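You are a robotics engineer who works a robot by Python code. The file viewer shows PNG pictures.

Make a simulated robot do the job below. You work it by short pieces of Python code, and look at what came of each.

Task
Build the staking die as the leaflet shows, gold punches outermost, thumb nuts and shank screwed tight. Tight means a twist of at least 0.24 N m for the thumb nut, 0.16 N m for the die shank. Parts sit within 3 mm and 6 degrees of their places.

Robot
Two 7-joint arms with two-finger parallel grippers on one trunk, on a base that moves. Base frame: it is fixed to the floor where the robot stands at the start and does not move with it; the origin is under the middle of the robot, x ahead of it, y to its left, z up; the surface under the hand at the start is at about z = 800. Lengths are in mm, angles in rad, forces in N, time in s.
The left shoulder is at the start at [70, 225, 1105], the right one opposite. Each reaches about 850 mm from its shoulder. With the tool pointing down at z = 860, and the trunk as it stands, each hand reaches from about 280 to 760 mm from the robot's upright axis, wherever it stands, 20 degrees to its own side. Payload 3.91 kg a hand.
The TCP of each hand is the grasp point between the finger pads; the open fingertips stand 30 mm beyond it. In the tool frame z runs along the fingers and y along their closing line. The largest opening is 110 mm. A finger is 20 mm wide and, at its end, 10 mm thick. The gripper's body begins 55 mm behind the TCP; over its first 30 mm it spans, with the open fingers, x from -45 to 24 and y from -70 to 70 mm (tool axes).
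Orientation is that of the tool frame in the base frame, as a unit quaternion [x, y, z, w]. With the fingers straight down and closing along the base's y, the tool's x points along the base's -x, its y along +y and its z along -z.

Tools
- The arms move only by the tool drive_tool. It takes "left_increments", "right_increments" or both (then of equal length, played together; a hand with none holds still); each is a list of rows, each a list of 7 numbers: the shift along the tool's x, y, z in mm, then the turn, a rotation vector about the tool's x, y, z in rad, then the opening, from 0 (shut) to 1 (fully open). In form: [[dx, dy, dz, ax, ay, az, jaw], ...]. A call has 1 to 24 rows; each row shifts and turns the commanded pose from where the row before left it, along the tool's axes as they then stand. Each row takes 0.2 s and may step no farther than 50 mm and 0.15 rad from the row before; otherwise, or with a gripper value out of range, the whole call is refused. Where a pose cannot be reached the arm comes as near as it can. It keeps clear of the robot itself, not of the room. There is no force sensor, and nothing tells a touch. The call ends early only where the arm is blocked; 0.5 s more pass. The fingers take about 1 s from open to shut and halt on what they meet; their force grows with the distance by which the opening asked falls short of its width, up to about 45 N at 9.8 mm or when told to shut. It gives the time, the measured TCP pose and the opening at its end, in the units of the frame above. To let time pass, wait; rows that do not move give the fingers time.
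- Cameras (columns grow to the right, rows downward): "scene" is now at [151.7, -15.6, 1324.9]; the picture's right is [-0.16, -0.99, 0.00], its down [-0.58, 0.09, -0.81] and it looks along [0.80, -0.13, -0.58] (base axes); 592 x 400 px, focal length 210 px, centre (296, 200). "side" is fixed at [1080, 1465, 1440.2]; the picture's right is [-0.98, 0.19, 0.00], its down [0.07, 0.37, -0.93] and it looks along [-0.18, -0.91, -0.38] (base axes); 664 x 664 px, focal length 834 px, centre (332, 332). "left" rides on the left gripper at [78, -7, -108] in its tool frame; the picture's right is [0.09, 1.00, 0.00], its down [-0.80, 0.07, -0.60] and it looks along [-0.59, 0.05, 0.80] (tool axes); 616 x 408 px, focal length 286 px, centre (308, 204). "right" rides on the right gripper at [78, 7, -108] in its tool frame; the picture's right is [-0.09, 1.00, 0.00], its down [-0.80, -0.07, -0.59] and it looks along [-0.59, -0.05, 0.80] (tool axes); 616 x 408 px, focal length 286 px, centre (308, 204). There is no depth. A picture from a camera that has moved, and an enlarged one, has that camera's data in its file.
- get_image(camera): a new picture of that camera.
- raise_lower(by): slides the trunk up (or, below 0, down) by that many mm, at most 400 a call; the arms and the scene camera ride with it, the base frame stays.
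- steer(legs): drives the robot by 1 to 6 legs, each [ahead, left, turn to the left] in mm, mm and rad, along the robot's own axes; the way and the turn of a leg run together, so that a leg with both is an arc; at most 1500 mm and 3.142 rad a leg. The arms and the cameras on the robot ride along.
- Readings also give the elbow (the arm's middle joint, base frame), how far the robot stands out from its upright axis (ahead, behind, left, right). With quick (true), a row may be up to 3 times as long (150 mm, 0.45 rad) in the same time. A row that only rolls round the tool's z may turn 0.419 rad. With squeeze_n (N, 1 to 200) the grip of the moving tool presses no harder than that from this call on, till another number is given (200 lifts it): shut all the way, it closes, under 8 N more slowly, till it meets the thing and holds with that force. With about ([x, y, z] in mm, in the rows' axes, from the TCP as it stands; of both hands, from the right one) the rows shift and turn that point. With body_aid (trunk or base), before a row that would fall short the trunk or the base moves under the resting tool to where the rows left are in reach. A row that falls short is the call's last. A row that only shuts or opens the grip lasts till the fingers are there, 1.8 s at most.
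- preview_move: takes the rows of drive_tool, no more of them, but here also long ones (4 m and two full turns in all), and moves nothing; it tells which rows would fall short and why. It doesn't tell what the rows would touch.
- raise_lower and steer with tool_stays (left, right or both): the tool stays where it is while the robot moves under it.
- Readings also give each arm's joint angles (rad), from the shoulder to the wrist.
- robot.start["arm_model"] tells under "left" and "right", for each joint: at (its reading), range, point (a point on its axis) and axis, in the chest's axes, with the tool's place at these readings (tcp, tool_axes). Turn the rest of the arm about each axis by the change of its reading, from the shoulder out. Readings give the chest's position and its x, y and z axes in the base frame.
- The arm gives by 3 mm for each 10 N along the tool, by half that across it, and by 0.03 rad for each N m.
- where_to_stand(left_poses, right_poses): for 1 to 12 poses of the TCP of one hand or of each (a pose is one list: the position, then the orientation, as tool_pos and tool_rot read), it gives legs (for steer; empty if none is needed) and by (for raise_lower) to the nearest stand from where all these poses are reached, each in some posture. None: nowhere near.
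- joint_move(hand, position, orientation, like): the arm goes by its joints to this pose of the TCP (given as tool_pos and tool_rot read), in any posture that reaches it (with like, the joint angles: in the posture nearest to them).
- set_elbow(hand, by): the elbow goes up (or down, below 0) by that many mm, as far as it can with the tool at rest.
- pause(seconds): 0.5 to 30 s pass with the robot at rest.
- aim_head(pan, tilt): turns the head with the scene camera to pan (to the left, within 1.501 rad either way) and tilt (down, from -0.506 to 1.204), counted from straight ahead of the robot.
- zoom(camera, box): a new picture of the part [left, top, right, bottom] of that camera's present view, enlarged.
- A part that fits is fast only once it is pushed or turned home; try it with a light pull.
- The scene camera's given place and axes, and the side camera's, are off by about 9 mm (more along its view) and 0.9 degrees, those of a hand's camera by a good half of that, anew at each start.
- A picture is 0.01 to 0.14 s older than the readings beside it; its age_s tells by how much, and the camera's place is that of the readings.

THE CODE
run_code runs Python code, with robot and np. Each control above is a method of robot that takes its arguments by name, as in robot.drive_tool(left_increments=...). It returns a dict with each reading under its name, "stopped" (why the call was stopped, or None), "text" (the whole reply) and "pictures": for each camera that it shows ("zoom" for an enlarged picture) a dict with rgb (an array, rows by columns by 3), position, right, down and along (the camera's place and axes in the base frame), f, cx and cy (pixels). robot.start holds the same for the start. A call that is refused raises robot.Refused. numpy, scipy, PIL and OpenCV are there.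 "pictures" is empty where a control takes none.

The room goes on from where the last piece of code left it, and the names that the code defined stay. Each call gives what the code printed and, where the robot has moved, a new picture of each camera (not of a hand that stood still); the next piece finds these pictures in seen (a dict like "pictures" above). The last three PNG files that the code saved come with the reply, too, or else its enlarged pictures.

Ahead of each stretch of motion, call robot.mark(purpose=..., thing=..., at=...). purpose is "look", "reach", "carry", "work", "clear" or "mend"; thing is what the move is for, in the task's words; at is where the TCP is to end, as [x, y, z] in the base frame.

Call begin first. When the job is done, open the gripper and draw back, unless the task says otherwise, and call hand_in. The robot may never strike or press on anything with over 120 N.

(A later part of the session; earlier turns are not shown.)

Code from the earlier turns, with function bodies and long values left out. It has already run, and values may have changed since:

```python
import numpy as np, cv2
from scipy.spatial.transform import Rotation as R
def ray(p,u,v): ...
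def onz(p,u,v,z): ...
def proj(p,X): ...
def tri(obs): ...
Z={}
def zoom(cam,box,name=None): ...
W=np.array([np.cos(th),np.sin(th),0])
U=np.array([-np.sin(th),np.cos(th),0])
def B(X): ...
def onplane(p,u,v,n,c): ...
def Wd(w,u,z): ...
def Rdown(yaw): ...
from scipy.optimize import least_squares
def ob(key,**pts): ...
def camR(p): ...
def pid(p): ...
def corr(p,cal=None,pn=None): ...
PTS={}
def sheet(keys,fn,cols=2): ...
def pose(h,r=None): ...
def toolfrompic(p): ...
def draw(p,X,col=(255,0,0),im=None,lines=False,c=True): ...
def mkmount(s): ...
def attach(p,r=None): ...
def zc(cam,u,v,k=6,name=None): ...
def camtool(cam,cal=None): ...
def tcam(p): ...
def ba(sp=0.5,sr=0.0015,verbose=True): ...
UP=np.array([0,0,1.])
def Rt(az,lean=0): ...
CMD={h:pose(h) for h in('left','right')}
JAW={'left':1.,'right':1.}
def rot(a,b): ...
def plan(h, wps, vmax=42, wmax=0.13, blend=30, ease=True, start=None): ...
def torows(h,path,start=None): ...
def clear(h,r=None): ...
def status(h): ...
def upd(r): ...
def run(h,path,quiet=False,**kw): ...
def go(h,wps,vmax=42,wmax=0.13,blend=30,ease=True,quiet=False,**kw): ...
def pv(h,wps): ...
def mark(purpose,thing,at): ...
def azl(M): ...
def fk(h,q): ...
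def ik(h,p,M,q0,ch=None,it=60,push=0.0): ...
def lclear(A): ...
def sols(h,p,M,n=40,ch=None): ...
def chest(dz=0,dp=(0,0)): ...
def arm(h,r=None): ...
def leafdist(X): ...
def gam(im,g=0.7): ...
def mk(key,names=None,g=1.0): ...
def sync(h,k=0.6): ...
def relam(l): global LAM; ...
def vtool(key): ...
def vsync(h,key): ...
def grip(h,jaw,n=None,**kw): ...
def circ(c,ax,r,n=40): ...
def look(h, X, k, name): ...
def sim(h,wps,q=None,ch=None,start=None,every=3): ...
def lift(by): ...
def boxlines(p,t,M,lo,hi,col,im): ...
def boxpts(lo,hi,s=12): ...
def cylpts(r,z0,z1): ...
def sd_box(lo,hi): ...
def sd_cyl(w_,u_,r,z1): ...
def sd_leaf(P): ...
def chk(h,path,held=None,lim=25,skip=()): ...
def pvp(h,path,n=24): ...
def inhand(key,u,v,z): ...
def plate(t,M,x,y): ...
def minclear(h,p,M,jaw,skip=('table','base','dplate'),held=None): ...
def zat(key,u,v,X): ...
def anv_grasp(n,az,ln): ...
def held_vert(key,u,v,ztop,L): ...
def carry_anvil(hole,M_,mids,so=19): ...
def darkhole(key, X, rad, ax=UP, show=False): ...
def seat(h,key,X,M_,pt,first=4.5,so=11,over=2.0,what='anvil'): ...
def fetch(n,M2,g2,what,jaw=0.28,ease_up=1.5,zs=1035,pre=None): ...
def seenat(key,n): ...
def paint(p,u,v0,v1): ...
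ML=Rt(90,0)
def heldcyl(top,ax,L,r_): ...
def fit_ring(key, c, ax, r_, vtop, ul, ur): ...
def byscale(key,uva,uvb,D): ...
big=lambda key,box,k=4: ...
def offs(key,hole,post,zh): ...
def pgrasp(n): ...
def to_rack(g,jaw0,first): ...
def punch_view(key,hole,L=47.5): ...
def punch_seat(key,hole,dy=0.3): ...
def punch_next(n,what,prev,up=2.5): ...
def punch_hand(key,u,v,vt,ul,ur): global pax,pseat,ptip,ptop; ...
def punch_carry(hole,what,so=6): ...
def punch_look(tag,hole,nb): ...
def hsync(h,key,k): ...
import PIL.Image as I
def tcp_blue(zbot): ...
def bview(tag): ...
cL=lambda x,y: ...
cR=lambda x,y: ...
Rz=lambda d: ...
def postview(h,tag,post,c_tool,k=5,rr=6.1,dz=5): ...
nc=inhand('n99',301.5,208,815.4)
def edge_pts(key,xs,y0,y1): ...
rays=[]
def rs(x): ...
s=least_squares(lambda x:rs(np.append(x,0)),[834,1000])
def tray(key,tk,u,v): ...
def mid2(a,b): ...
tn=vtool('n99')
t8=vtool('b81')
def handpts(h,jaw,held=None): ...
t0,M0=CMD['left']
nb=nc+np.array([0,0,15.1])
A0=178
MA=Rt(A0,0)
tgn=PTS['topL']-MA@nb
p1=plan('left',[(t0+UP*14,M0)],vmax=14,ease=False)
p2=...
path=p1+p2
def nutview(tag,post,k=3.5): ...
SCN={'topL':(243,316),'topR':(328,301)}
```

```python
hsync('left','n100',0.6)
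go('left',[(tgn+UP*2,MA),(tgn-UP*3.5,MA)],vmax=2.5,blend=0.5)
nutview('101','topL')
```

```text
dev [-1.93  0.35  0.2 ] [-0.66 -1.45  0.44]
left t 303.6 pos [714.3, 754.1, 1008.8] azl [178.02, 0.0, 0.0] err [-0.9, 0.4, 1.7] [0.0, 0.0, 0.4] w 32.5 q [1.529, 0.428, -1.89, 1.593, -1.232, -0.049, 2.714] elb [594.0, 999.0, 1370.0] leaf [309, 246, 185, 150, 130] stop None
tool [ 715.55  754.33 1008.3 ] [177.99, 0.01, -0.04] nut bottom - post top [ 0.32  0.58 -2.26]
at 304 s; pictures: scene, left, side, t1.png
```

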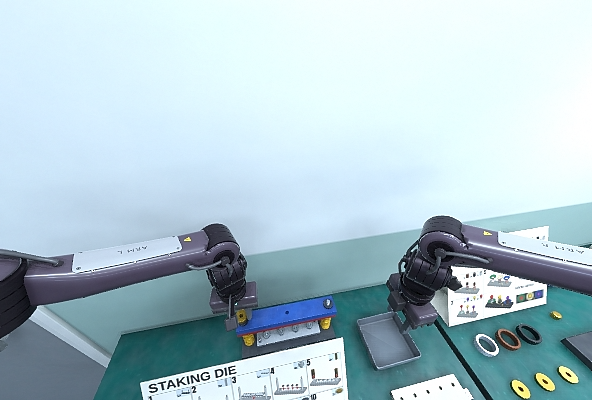

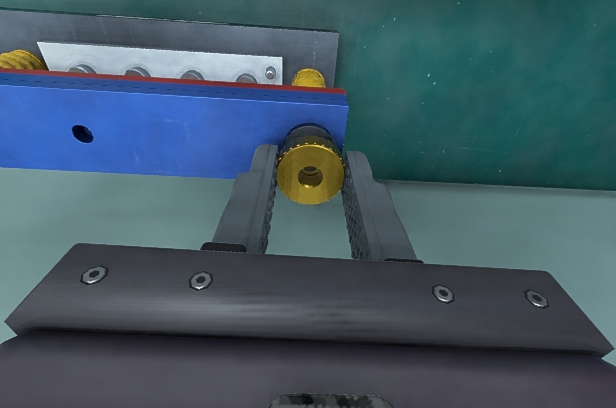

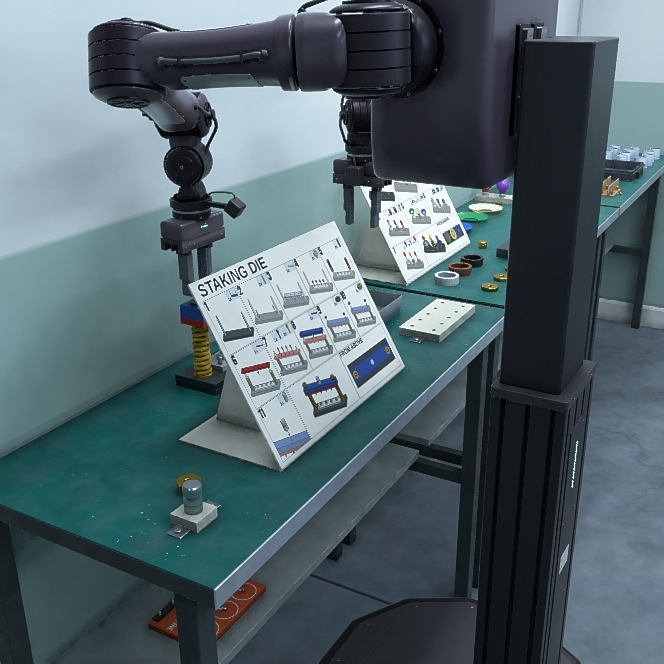

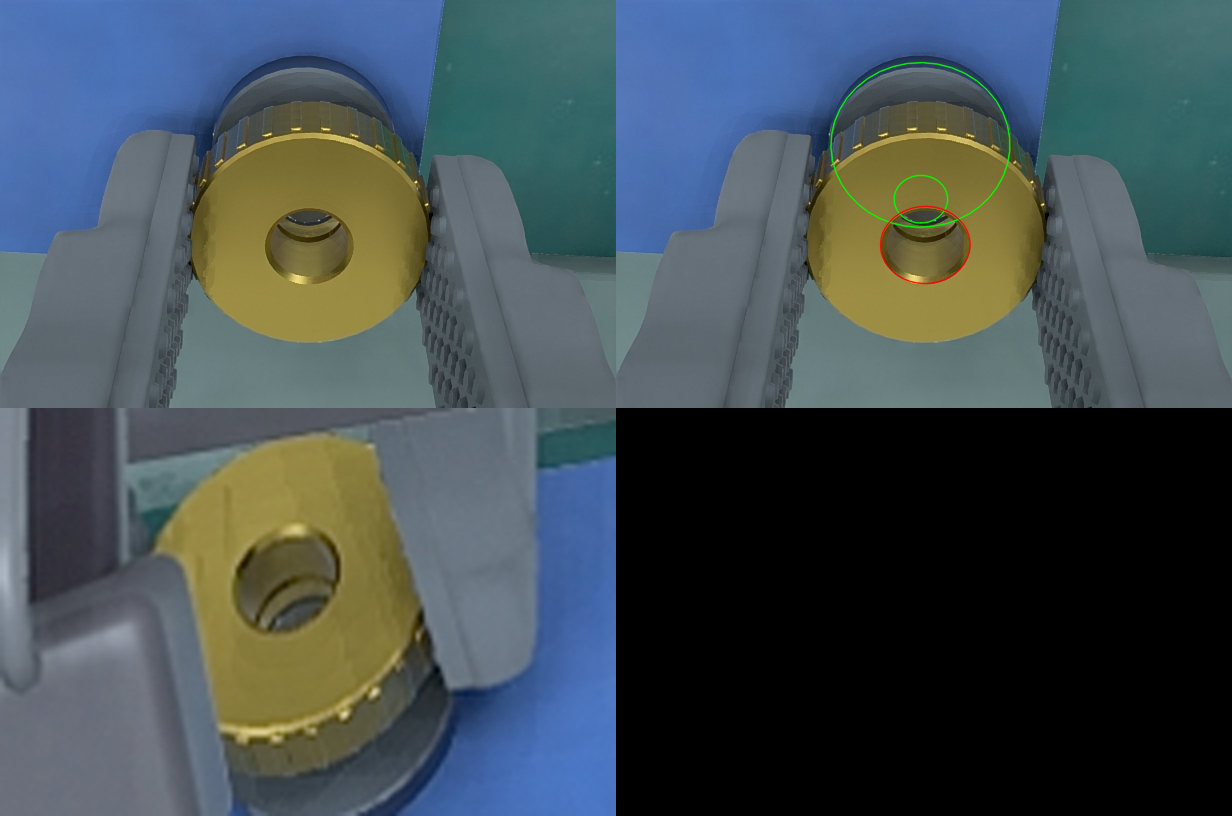

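```python
c,Mc=CMD['left']
go('left',[(c-UP*3.5,Mc)],vmax=2,blend=0.5)
nutview('102','topL')
```

```text
left t 304.4 pos [715.9, 754.8, 1004.6] azl [178.02, 0.15, -0.06] err [0.6, 1.1, 1.0] [-1.2, -2.6, 0.4] w 32.5 q [1.522, 0.428, -1.892, 1.588, -1.227, -0.054, 2.71] elb [597.0, 998.0, 1368.0] leaf [308, 244, 183, 149, 131] stop None
tool [ 715.41  754.92 1004.61] [177.97, 0.08, -0.04] nut bottom - post top [ 0.23  1.16 -5.96]
at 304 s; pictures: scene, left, side, t1.png
```

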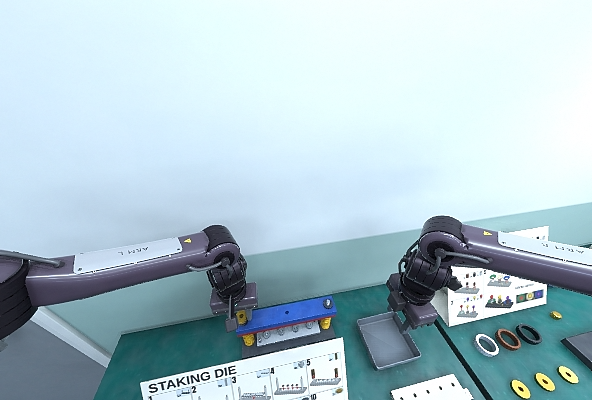

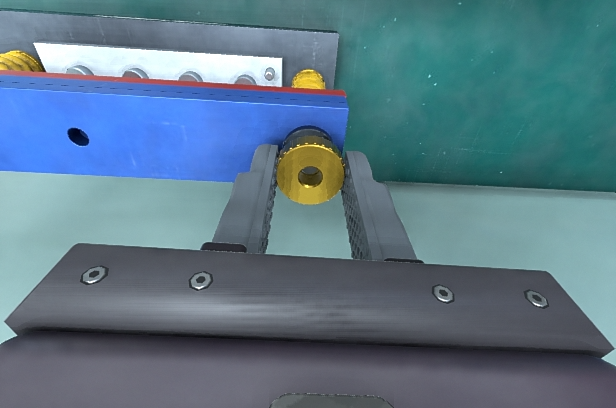

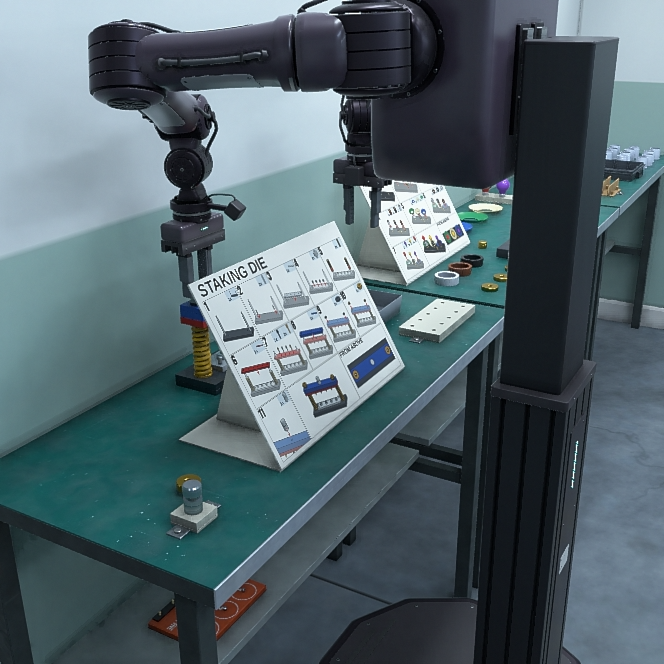

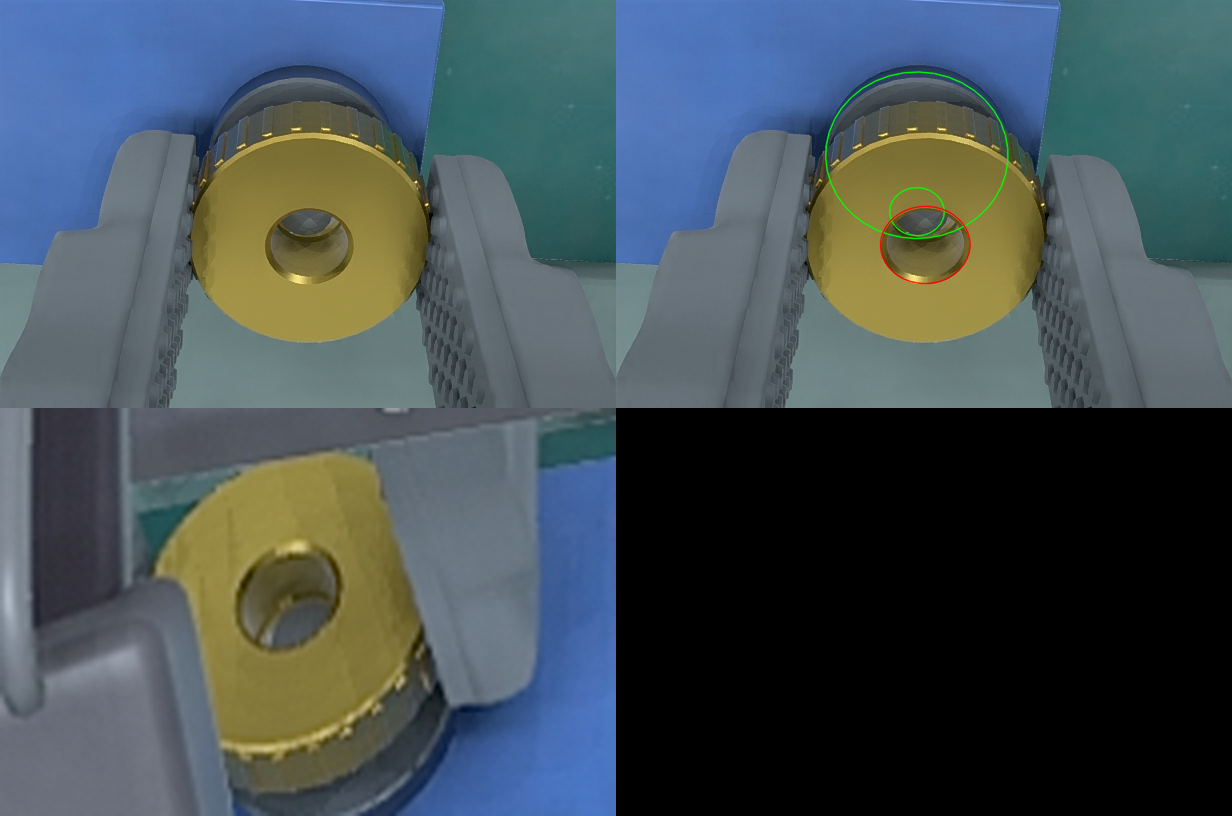

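```python
for i in range(3):
    c,Mc=CMD['left']
    go('left',[(c-UP*3.5-U*0.2,Mc)],vmax=3.5,blend=0.5)
    e=B(pose('left')[0]-CMD['left'][0])
    if e[2]>2.6: break
nutview('103','topL')
```

```text
left t 305.0 pos [714.6, 753.4, 1002.1] azl [178.02, 0.04, -0.11] err [-0.7, -0.1, 2.0] [-1.9, -0.7, 0.4] w 32.3 q [1.517, 0.426, -1.894, 1.583, -1.222, -0.056, 2.707] elb [595.0, 1001.0, 1365.0] leaf [306, 242, 181, 148, 130] stop None
left t 305.7 pos [714.5, 753.3, 1002.1] azl [178.02, 0.15, -0.06] err [-0.7, 0.0, 5.5] [-1.2, -2.6, 0.4] w 32.7 q [1.515, 0.421, -1.894, 1.576, -1.223, -0.054, 2.704] elb [593.0, 999.0, 1366.0] leaf [306, 242, 181, 148, 130] stop None
tool [ 714.84  753.65 1002.06] [178.0, 0.12, -0.08] nut bottom - post top [-0.32 -0.13 -8.5 ]
at 306 s; pictures: scene, side, t1.png
```

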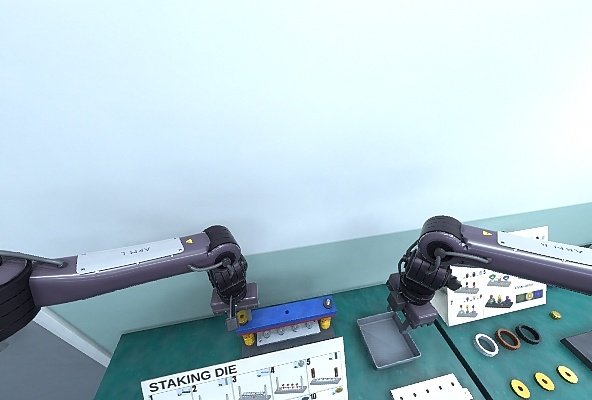

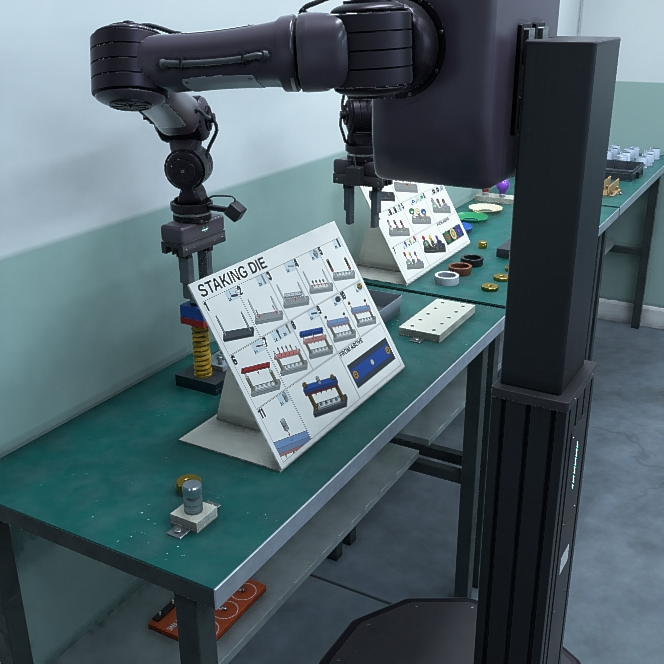

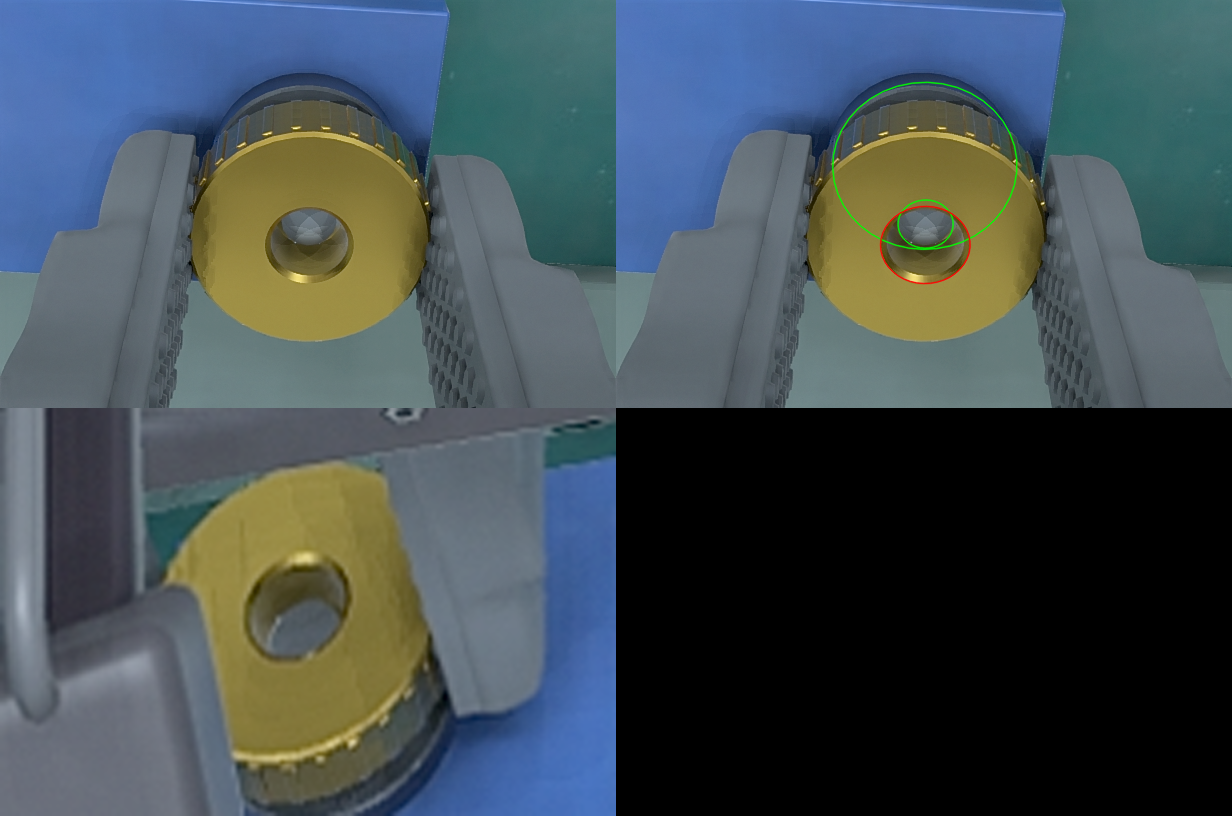

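```python
def roll(h,az1,dz=0,axis=None,step=0.36,jaw=None,quiet=False,**kw):
    # turn about the vertical through `axis` (tool point) from the commanded pose to the unwrapped azimuth az1
    global AZ
    c,Mc=CMD[h];ang=np.radians(az1-AZ);n=max(2,int(np.ceil(abs(ang)/step))+1);wt=np.ones(n)
    if n>=3: wt[0]=wt[-1]=0.5
    xs=np.cumsum(wt)/wt.sum();a=np.zeros(3) if axis is None else np.array([axis[0],axis[1],0.]);P=c+Mc@a;path=[]
    for x in xs:
        M=Mc@R.from_rotvec([0,0,-ang*x]).as_matrix();path.append((P-M@a+Mc[:,2]*(-dz*x),M,JAW[h] if jaw is None else jaw))
    r=run(h,path,quiet,**kw);AZ=az1;return r
AZ=A0
c,Mc=CMD['left'];print(azl(Mc))
mark('work','thumb nut',c)
try:
    roll('left',35,dz=1.8,axis=nc,step=0.3,squeeze_n=16)
except robot.Refused as e: print('refused',e)
nutview('104','topL')
zc('side',190,210,5,'d104');I.fromarray(Z['d104']['rgb']).save('t2.png')
```

```text
[178.0, 0.0, 0.0]
left t 308.3 pos [715.0, 754.1, 1001.5] azl [34.9, 0.12, -0.11] err [-1.0, 0.4, 3.1] [0.3, 2.8, -1.8] w 32.4 q [1.775, 0.293, -2.262, 1.639, -0.929, 0.154, 0.38] elb [605.0, 966.0, 1430.0] leaf [359, 234, 182, 149, 131] stop None
tool [ 715.68  754.05 1001.14] [34.84, 0.05, -0.1] nut bottom - post top [-0.43 -0.03 -9.43]
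at 308 s; pictures: scene, left, side, t1.png, t2.png
```

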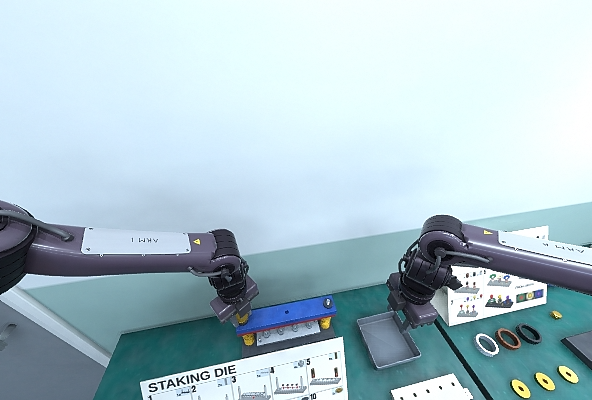

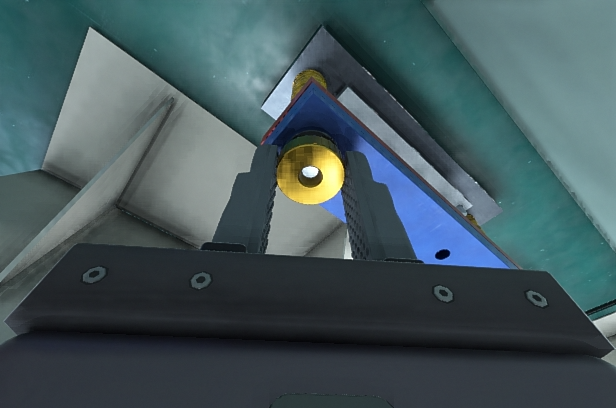

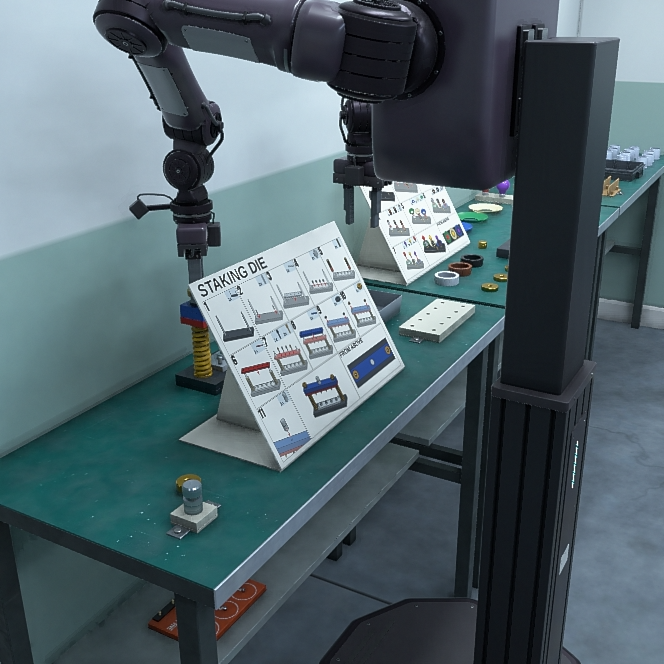

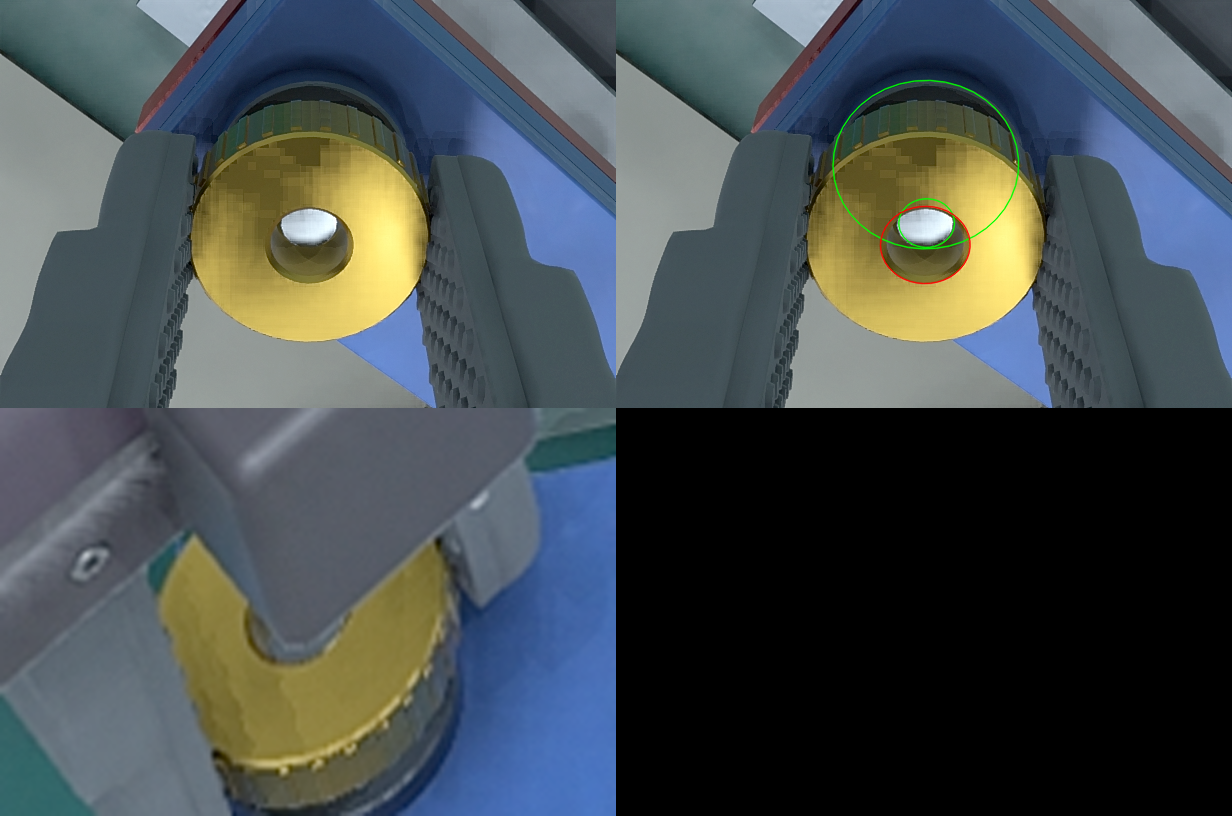

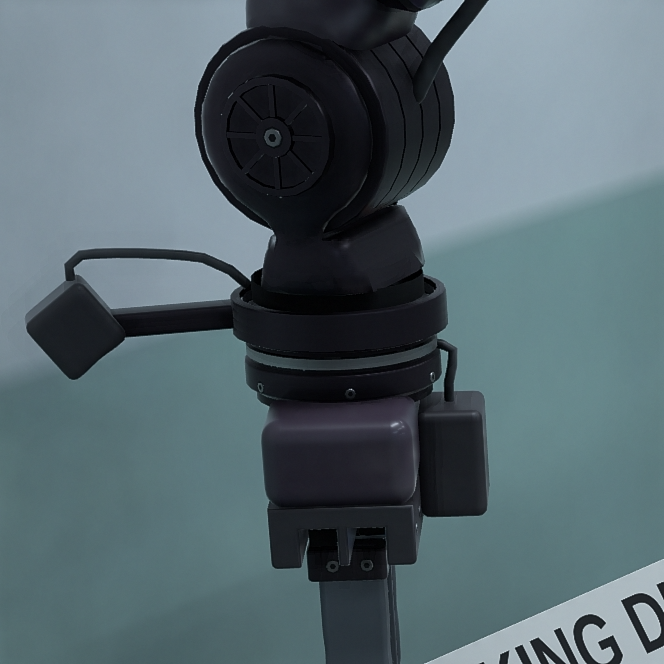

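```python
o,d=tray('d104',vtool('n104'),26,320);print([ (o+d*(y-o[1])/d[1]).round(1) for y in (-18,-7,4)])
c,Mc=CMD['left']
pth=[(c,Rt(a,0),0.3) for a in range(35,-141,-5)];chk('left',pth,lim=30)
```

```text
[array([  98.4,  -18. , -130. ]), array([ 100. ,   -7. , -127.5]), array([ 101.7,    4. , -125. ])]
near: {'fing-postL': (8.5, 0), 'fing-blue': (14.1, 35), 'cam-wall': (14.4, 10)} rows 36
at 308 s; pictures: none, as the robot has not moved
```

```python
roll('left',-140,dz=0.0,axis=nc,step=0.3)
nutview('105','topL')
```

```text
left t 311.0 pos [714.2, 753.5, 1000.4] azl [-139.95, 0.23, 0.0] err [-1.2, 0.5, 2.0] [2.6, -3.0, 0.9] w 32.4 q [1.794, 0.276, -2.297, 1.646, -0.894, 0.161, -2.649] elb [604.0, 961.0, 1438.0] leaf [364, 232, 180, 147, 130] stop None
tool [ 714.78  753.69 1000.14] [-139.97, 0.22, -0.04] nut bottom - post top [ -0.49   0.33 -10.43]
at 311 s; pictures: scene, left, side, t1.png
```

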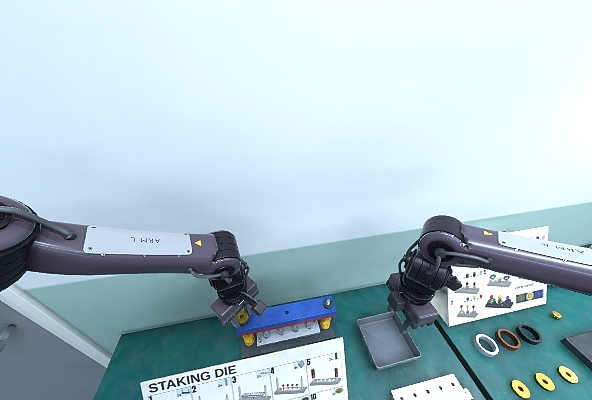

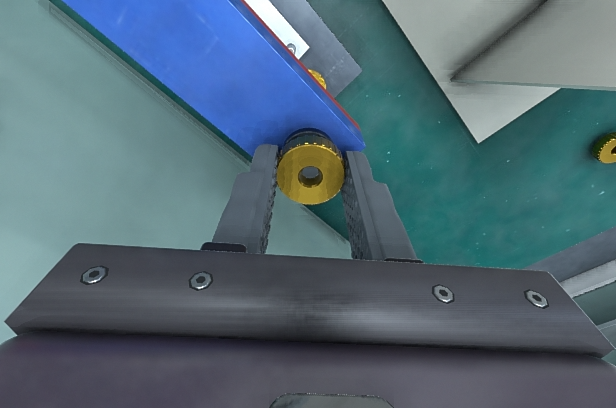

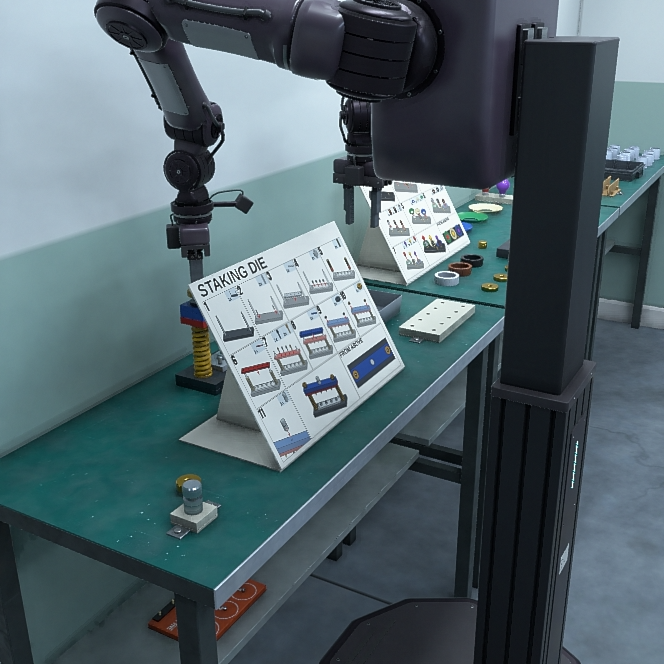

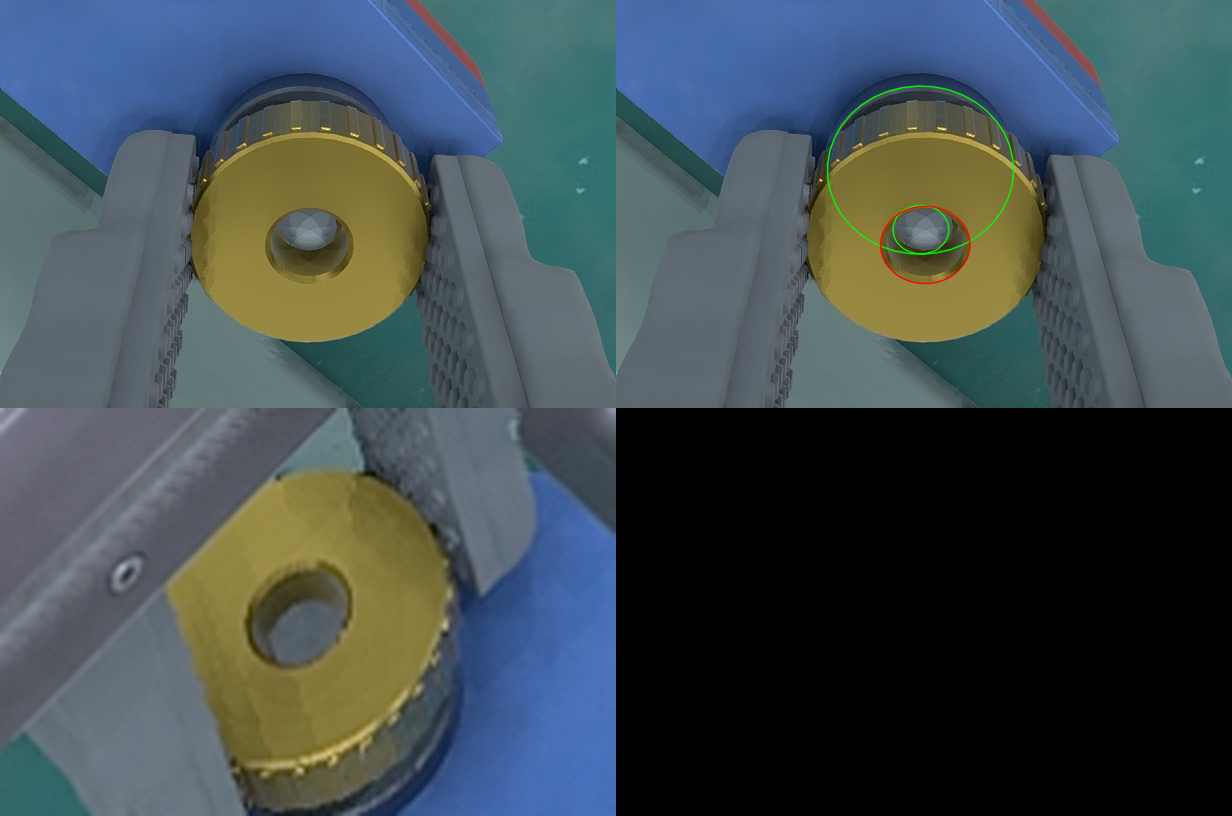

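```python
def unwind(X,z,az1,jaw=0.45):
    # open, then roll back while centring on the axis X at TCP height z
    global AZ
    c,Mc=CMD['left'];ang=np.radians(az1-AZ);n=int(np.ceil(abs(ang)/0.41))+1;wt=np.ones(n);wt[0]=wt[-1]=0.5;xs=np.cumsum(wt)/wt.sum()
    T=np.array([X[0],X[1],z]);path=[(c,Mc,jaw)]+[(c+(T-c)*min(1,2*x),Mc@R.from_rotvec([0,0,-ang*x]).as_matrix(),jaw) for x in xs]
    run('left',path);AZ=az1
XL=PTS['topL'].copy()
mark('work','thumb nut',np.array([XL[0],XL[1],999]))
unwind(XL,998.8,180)
nutview('106','topL')
```

```text
left t 315.5 pos [714.1, 753.9, 1000.3] azl [-179.91, -0.21, -0.08] err [-1.6, 0.1, 1.5] [-1.4, 3.7, 1.5] w 49.2 q [1.415, 0.449, -1.745, 1.562, -1.326, -0.138, 2.697] elb [591.0, 1005.0, 1336.0] leaf [280, 243, 182, 148, 131] stop None
tool [ 714.38  754.43 1000.35] [-179.92, -0.22, -0.02] nut bottom - post top [ -0.99   0.71 -10.22]
at 315 s; pictures: scene, left, side, t1.png
```

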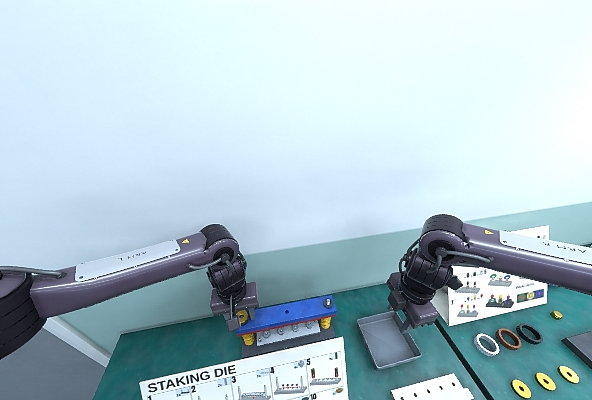

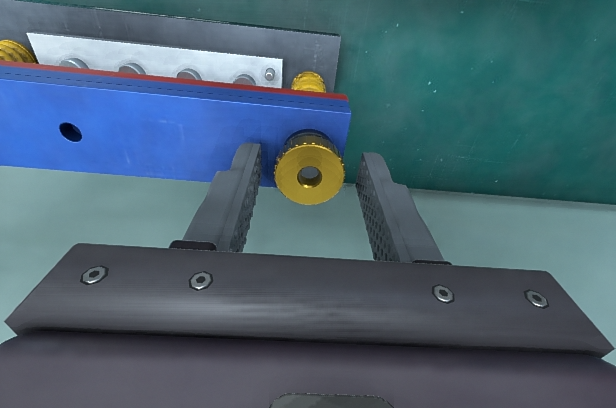

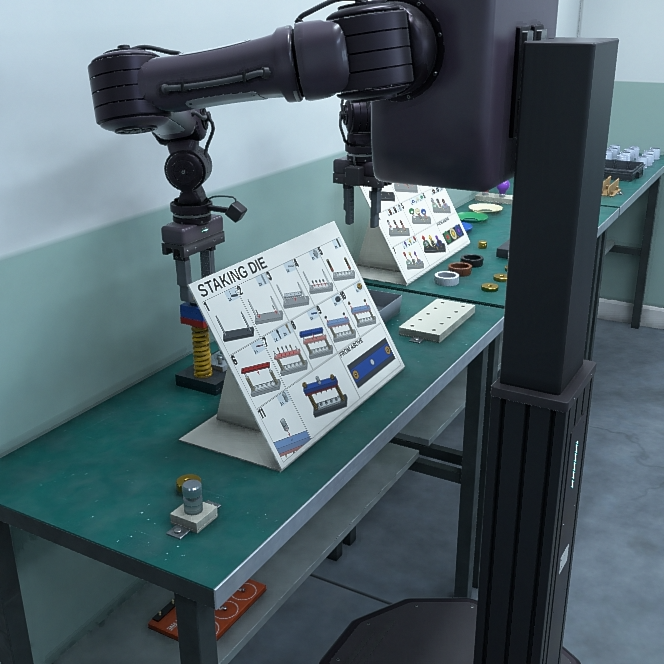

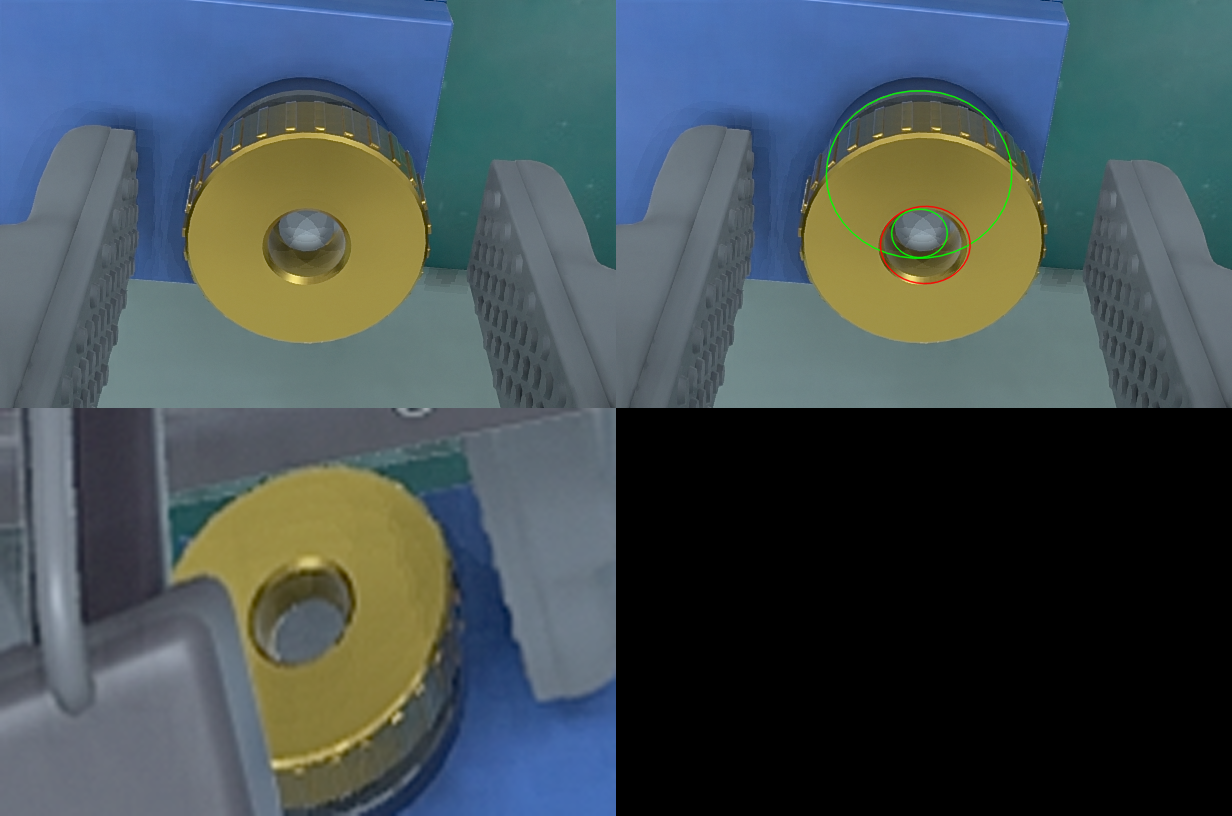

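```python
def stroke(az1,dz,n=16,axis=None,step=0.36):
    global AZ
    c,Mc=CMD['left'];ang=np.radians(az1-AZ);k=int(np.ceil(abs(ang)/step))+1;wt=np.ones(k);wt[0]=wt[-1]=0.5;xs=np.cumsum(wt)/wt.sum()
    a=np.zeros(3) if axis is None else np.array([axis[0],axis[1],0.]);P=c+Mc@a;path=[(c,Mc,0.0)]
    for x in xs:
        M=Mc@R.from_rotvec([0,0,-ang*x]).as_matrix();path.append((P-M@a+UP*dz*x,M,0.0))
    run('left',path,squeeze_n=n);AZ=az1
stroke(-145,-1.8,axis=np.array([-0.4,0,0]))
nutview('107','topL')
```

```text
left t 320.9 pos [715.3, 754.3, 997.4] azl [-144.99, -0.23, 0.1] err [-0.5, 0.7, 0.4] [-0.9, 4.4, 0.2] w 33.0 q [1.803, 0.265, -2.318, 1.642, -0.871, 0.18, -2.731] elb [608.0, 958.0, 1439.0] leaf [365, 230, 179, 146, 130] stop None
tool [715.42 753.96 998.3 ] [-145.07, -0.27, 0.1] nut bottom - post top [ -0.1    0.46 -12.27]
at 321 s; pictures: scene, left, side, t1.png
```

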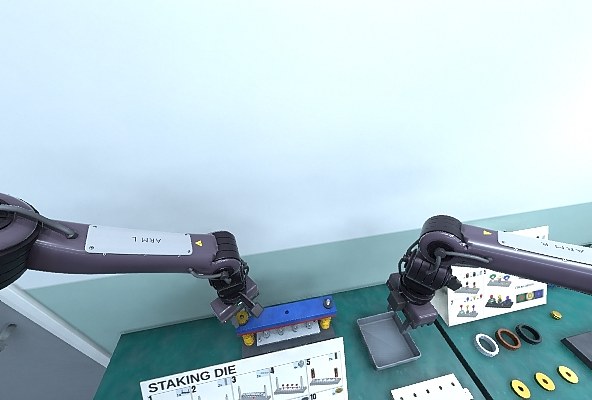

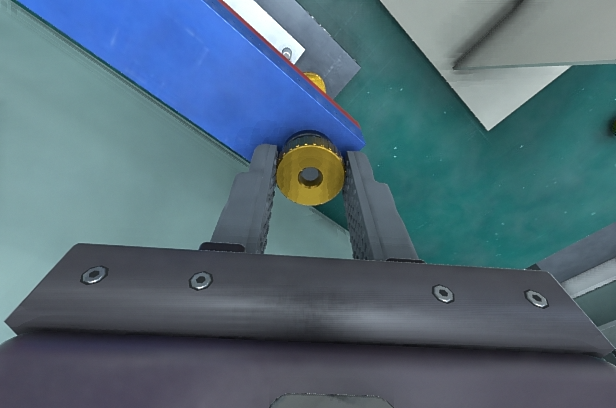

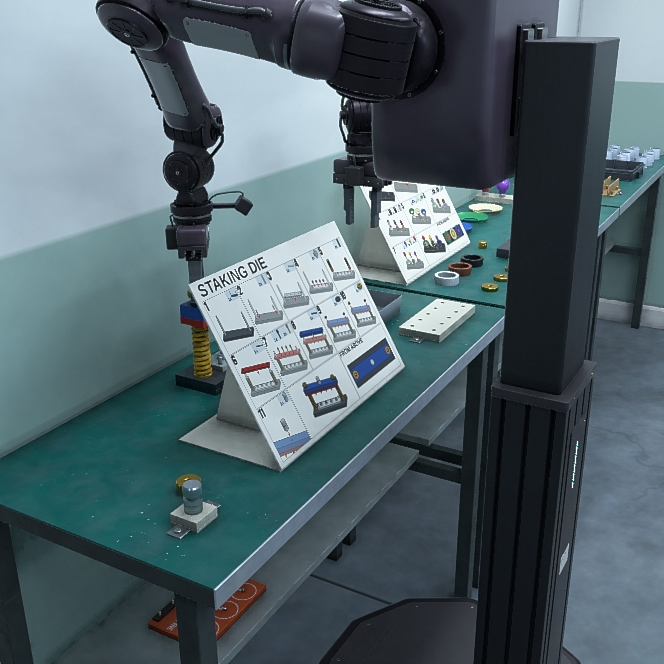

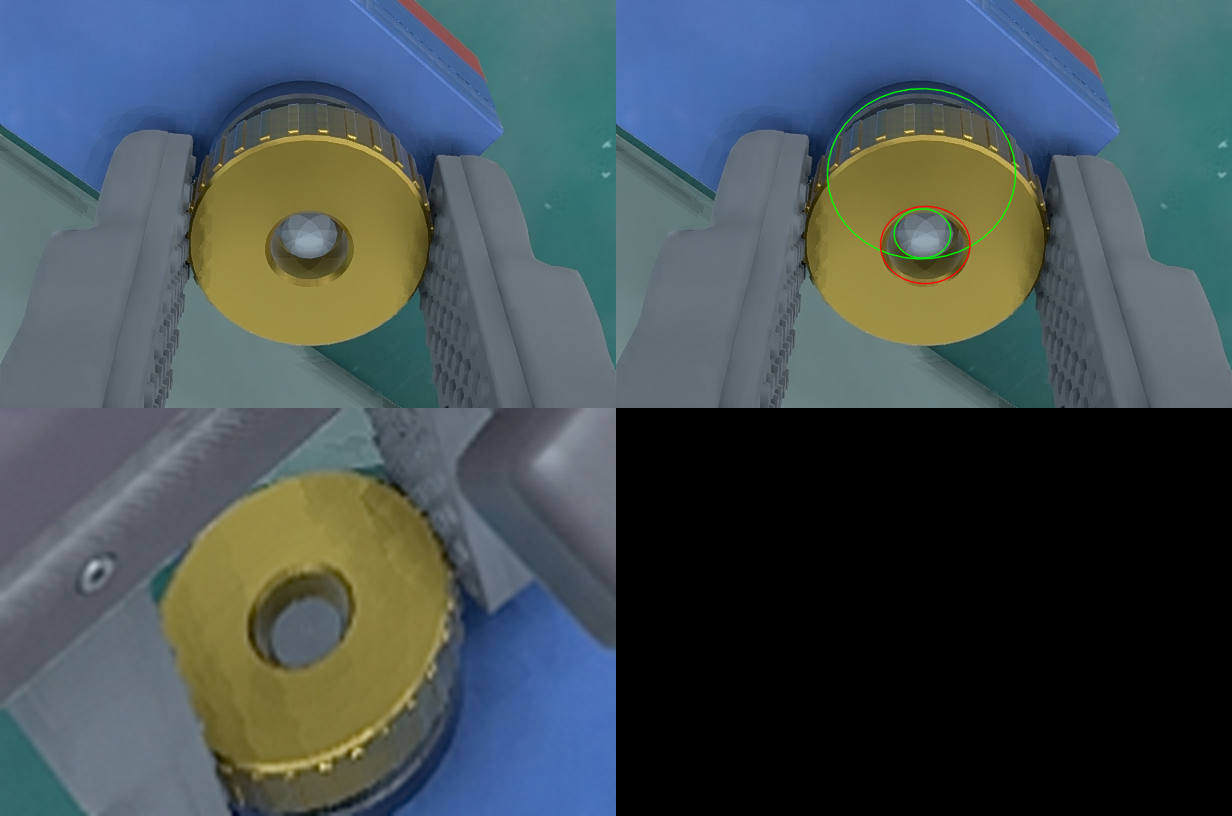

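```python
zc('side',197,302,6,'d107');im=gam(Z['d107']['rgb'],.6)
q=corr(Z['d107'])
for z in (954.3,959.5,965.4,970,980.5): print(z,proj(q,Wd(715.7,753.8,z)))
I.fromarray(cv2.resize(im[220:420,220:420],None,fx=4,fy=4,interpolation=cv2.INTER_CUBIC)).save('t1.png')
```

```text
954.3 [340.99 347.04]
959.5 [339.8  329.88]
965.4 [338.45 310.36]
970 [337.39 295.1 ]
980.5 [334.97 260.13]
at 321 s; pictures: t1.png
```

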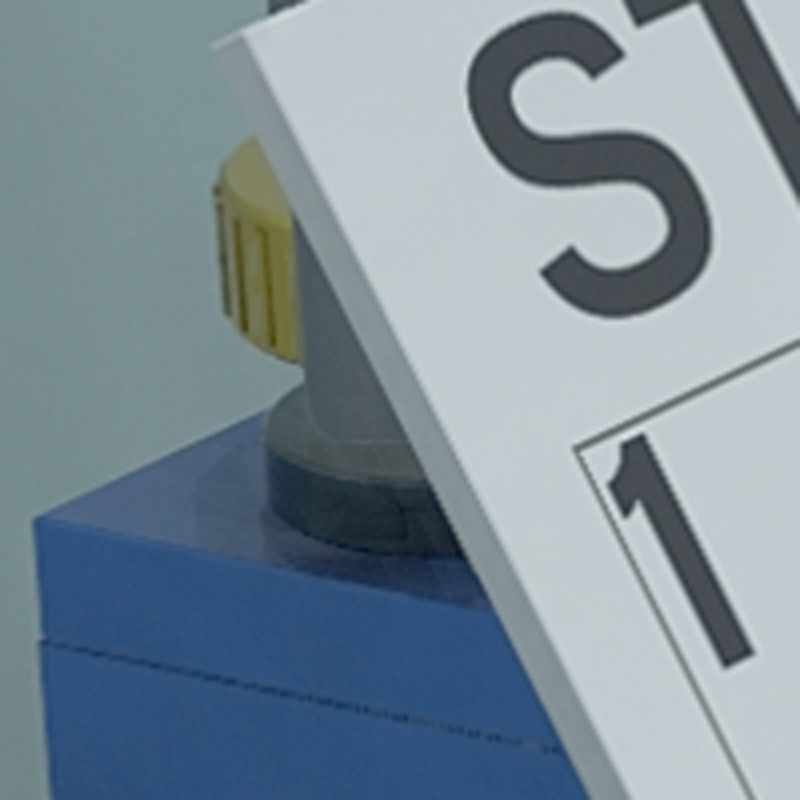

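```python
zc_=CMD['left'][0][2]
for i in range(2):
    mark('work','thumb nut',np.array([XL[0],XL[1],zc_-1.35]))
    unwind(XL,zc_,180)
    stroke(-145,-1.35,axis=np.array([-0.3,0,0]));zc_-=1.35
nutview('108','topL')
def sidenut(tag):
    zc('side',197,302,6,'d'+tag);I.fromarray(cv2.resize(gam(Z['d'+tag]['rgb'],.6)[220:420,220:420],None,fx=4,fy=4,interpolation=cv2.INTER_CUBIC)).save('t2.png')
sidenut('108')
```

```text
left t 324.9 pos [715.9, 754.6, 999.1] azl [-179.91, 0.04, -0.11] err [0.2, 0.8, 2.1] [-1.9, -0.7, 1.5] w 49.4 q [1.389, 0.445, -1.731, 1.543, -1.326, -0.159, 2.681] elb [591.0, 1007.0, 1336.0] leaf [278, 242, 180, 148, 132] stop None
left t 330.3 pos [715.6, 753.5, 997.4] azl [-144.99, 0.23, 0.01] err [-0.2, -0.1, 1.8] [2.5, -3.1, 0.2] w 33.5 q [1.792, 0.257, -2.328, 1.637, -0.86, 0.164, -2.724] elb [606.0, 955.0, 1442.0] leaf [367, 228, 178, 146, 131] stop None
left t 334.4 pos [716.3, 753.4, 996.5] azl [-179.76, 0.07, 0.15] err [0.6, -0.4, 0.9] [2.6, -1.2, 4.1] w 49.4 q [1.405, 0.442, -1.749, 1.548, -1.316, -0.148, 2.691] elb [592.0, 1003.0, 1337.0] leaf [279, 241, 179, 147, 132] stop None
left t 339.8 pos [714.5, 752.1, 995.8] azl [-144.99, -0.46, 0.09] err [-1.3, -1.5, 1.5] [-3.4, 7.5, 0.2] w 32.4 q [1.785, 0.267, -2.316, 1.634, -0.871, 0.171, -2.74] elb [607.0, 957.0, 1436.0] leaf [363, 227, 177, 145, 130] stop None
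tool [714.89 752.49 995.81] [-144.99, -0.45, 0.07] nut bottom - post top [ -0.71  -1.08 -14.75]
at 340 s; pictures: scene, left, side, t1.png, t2.png
```

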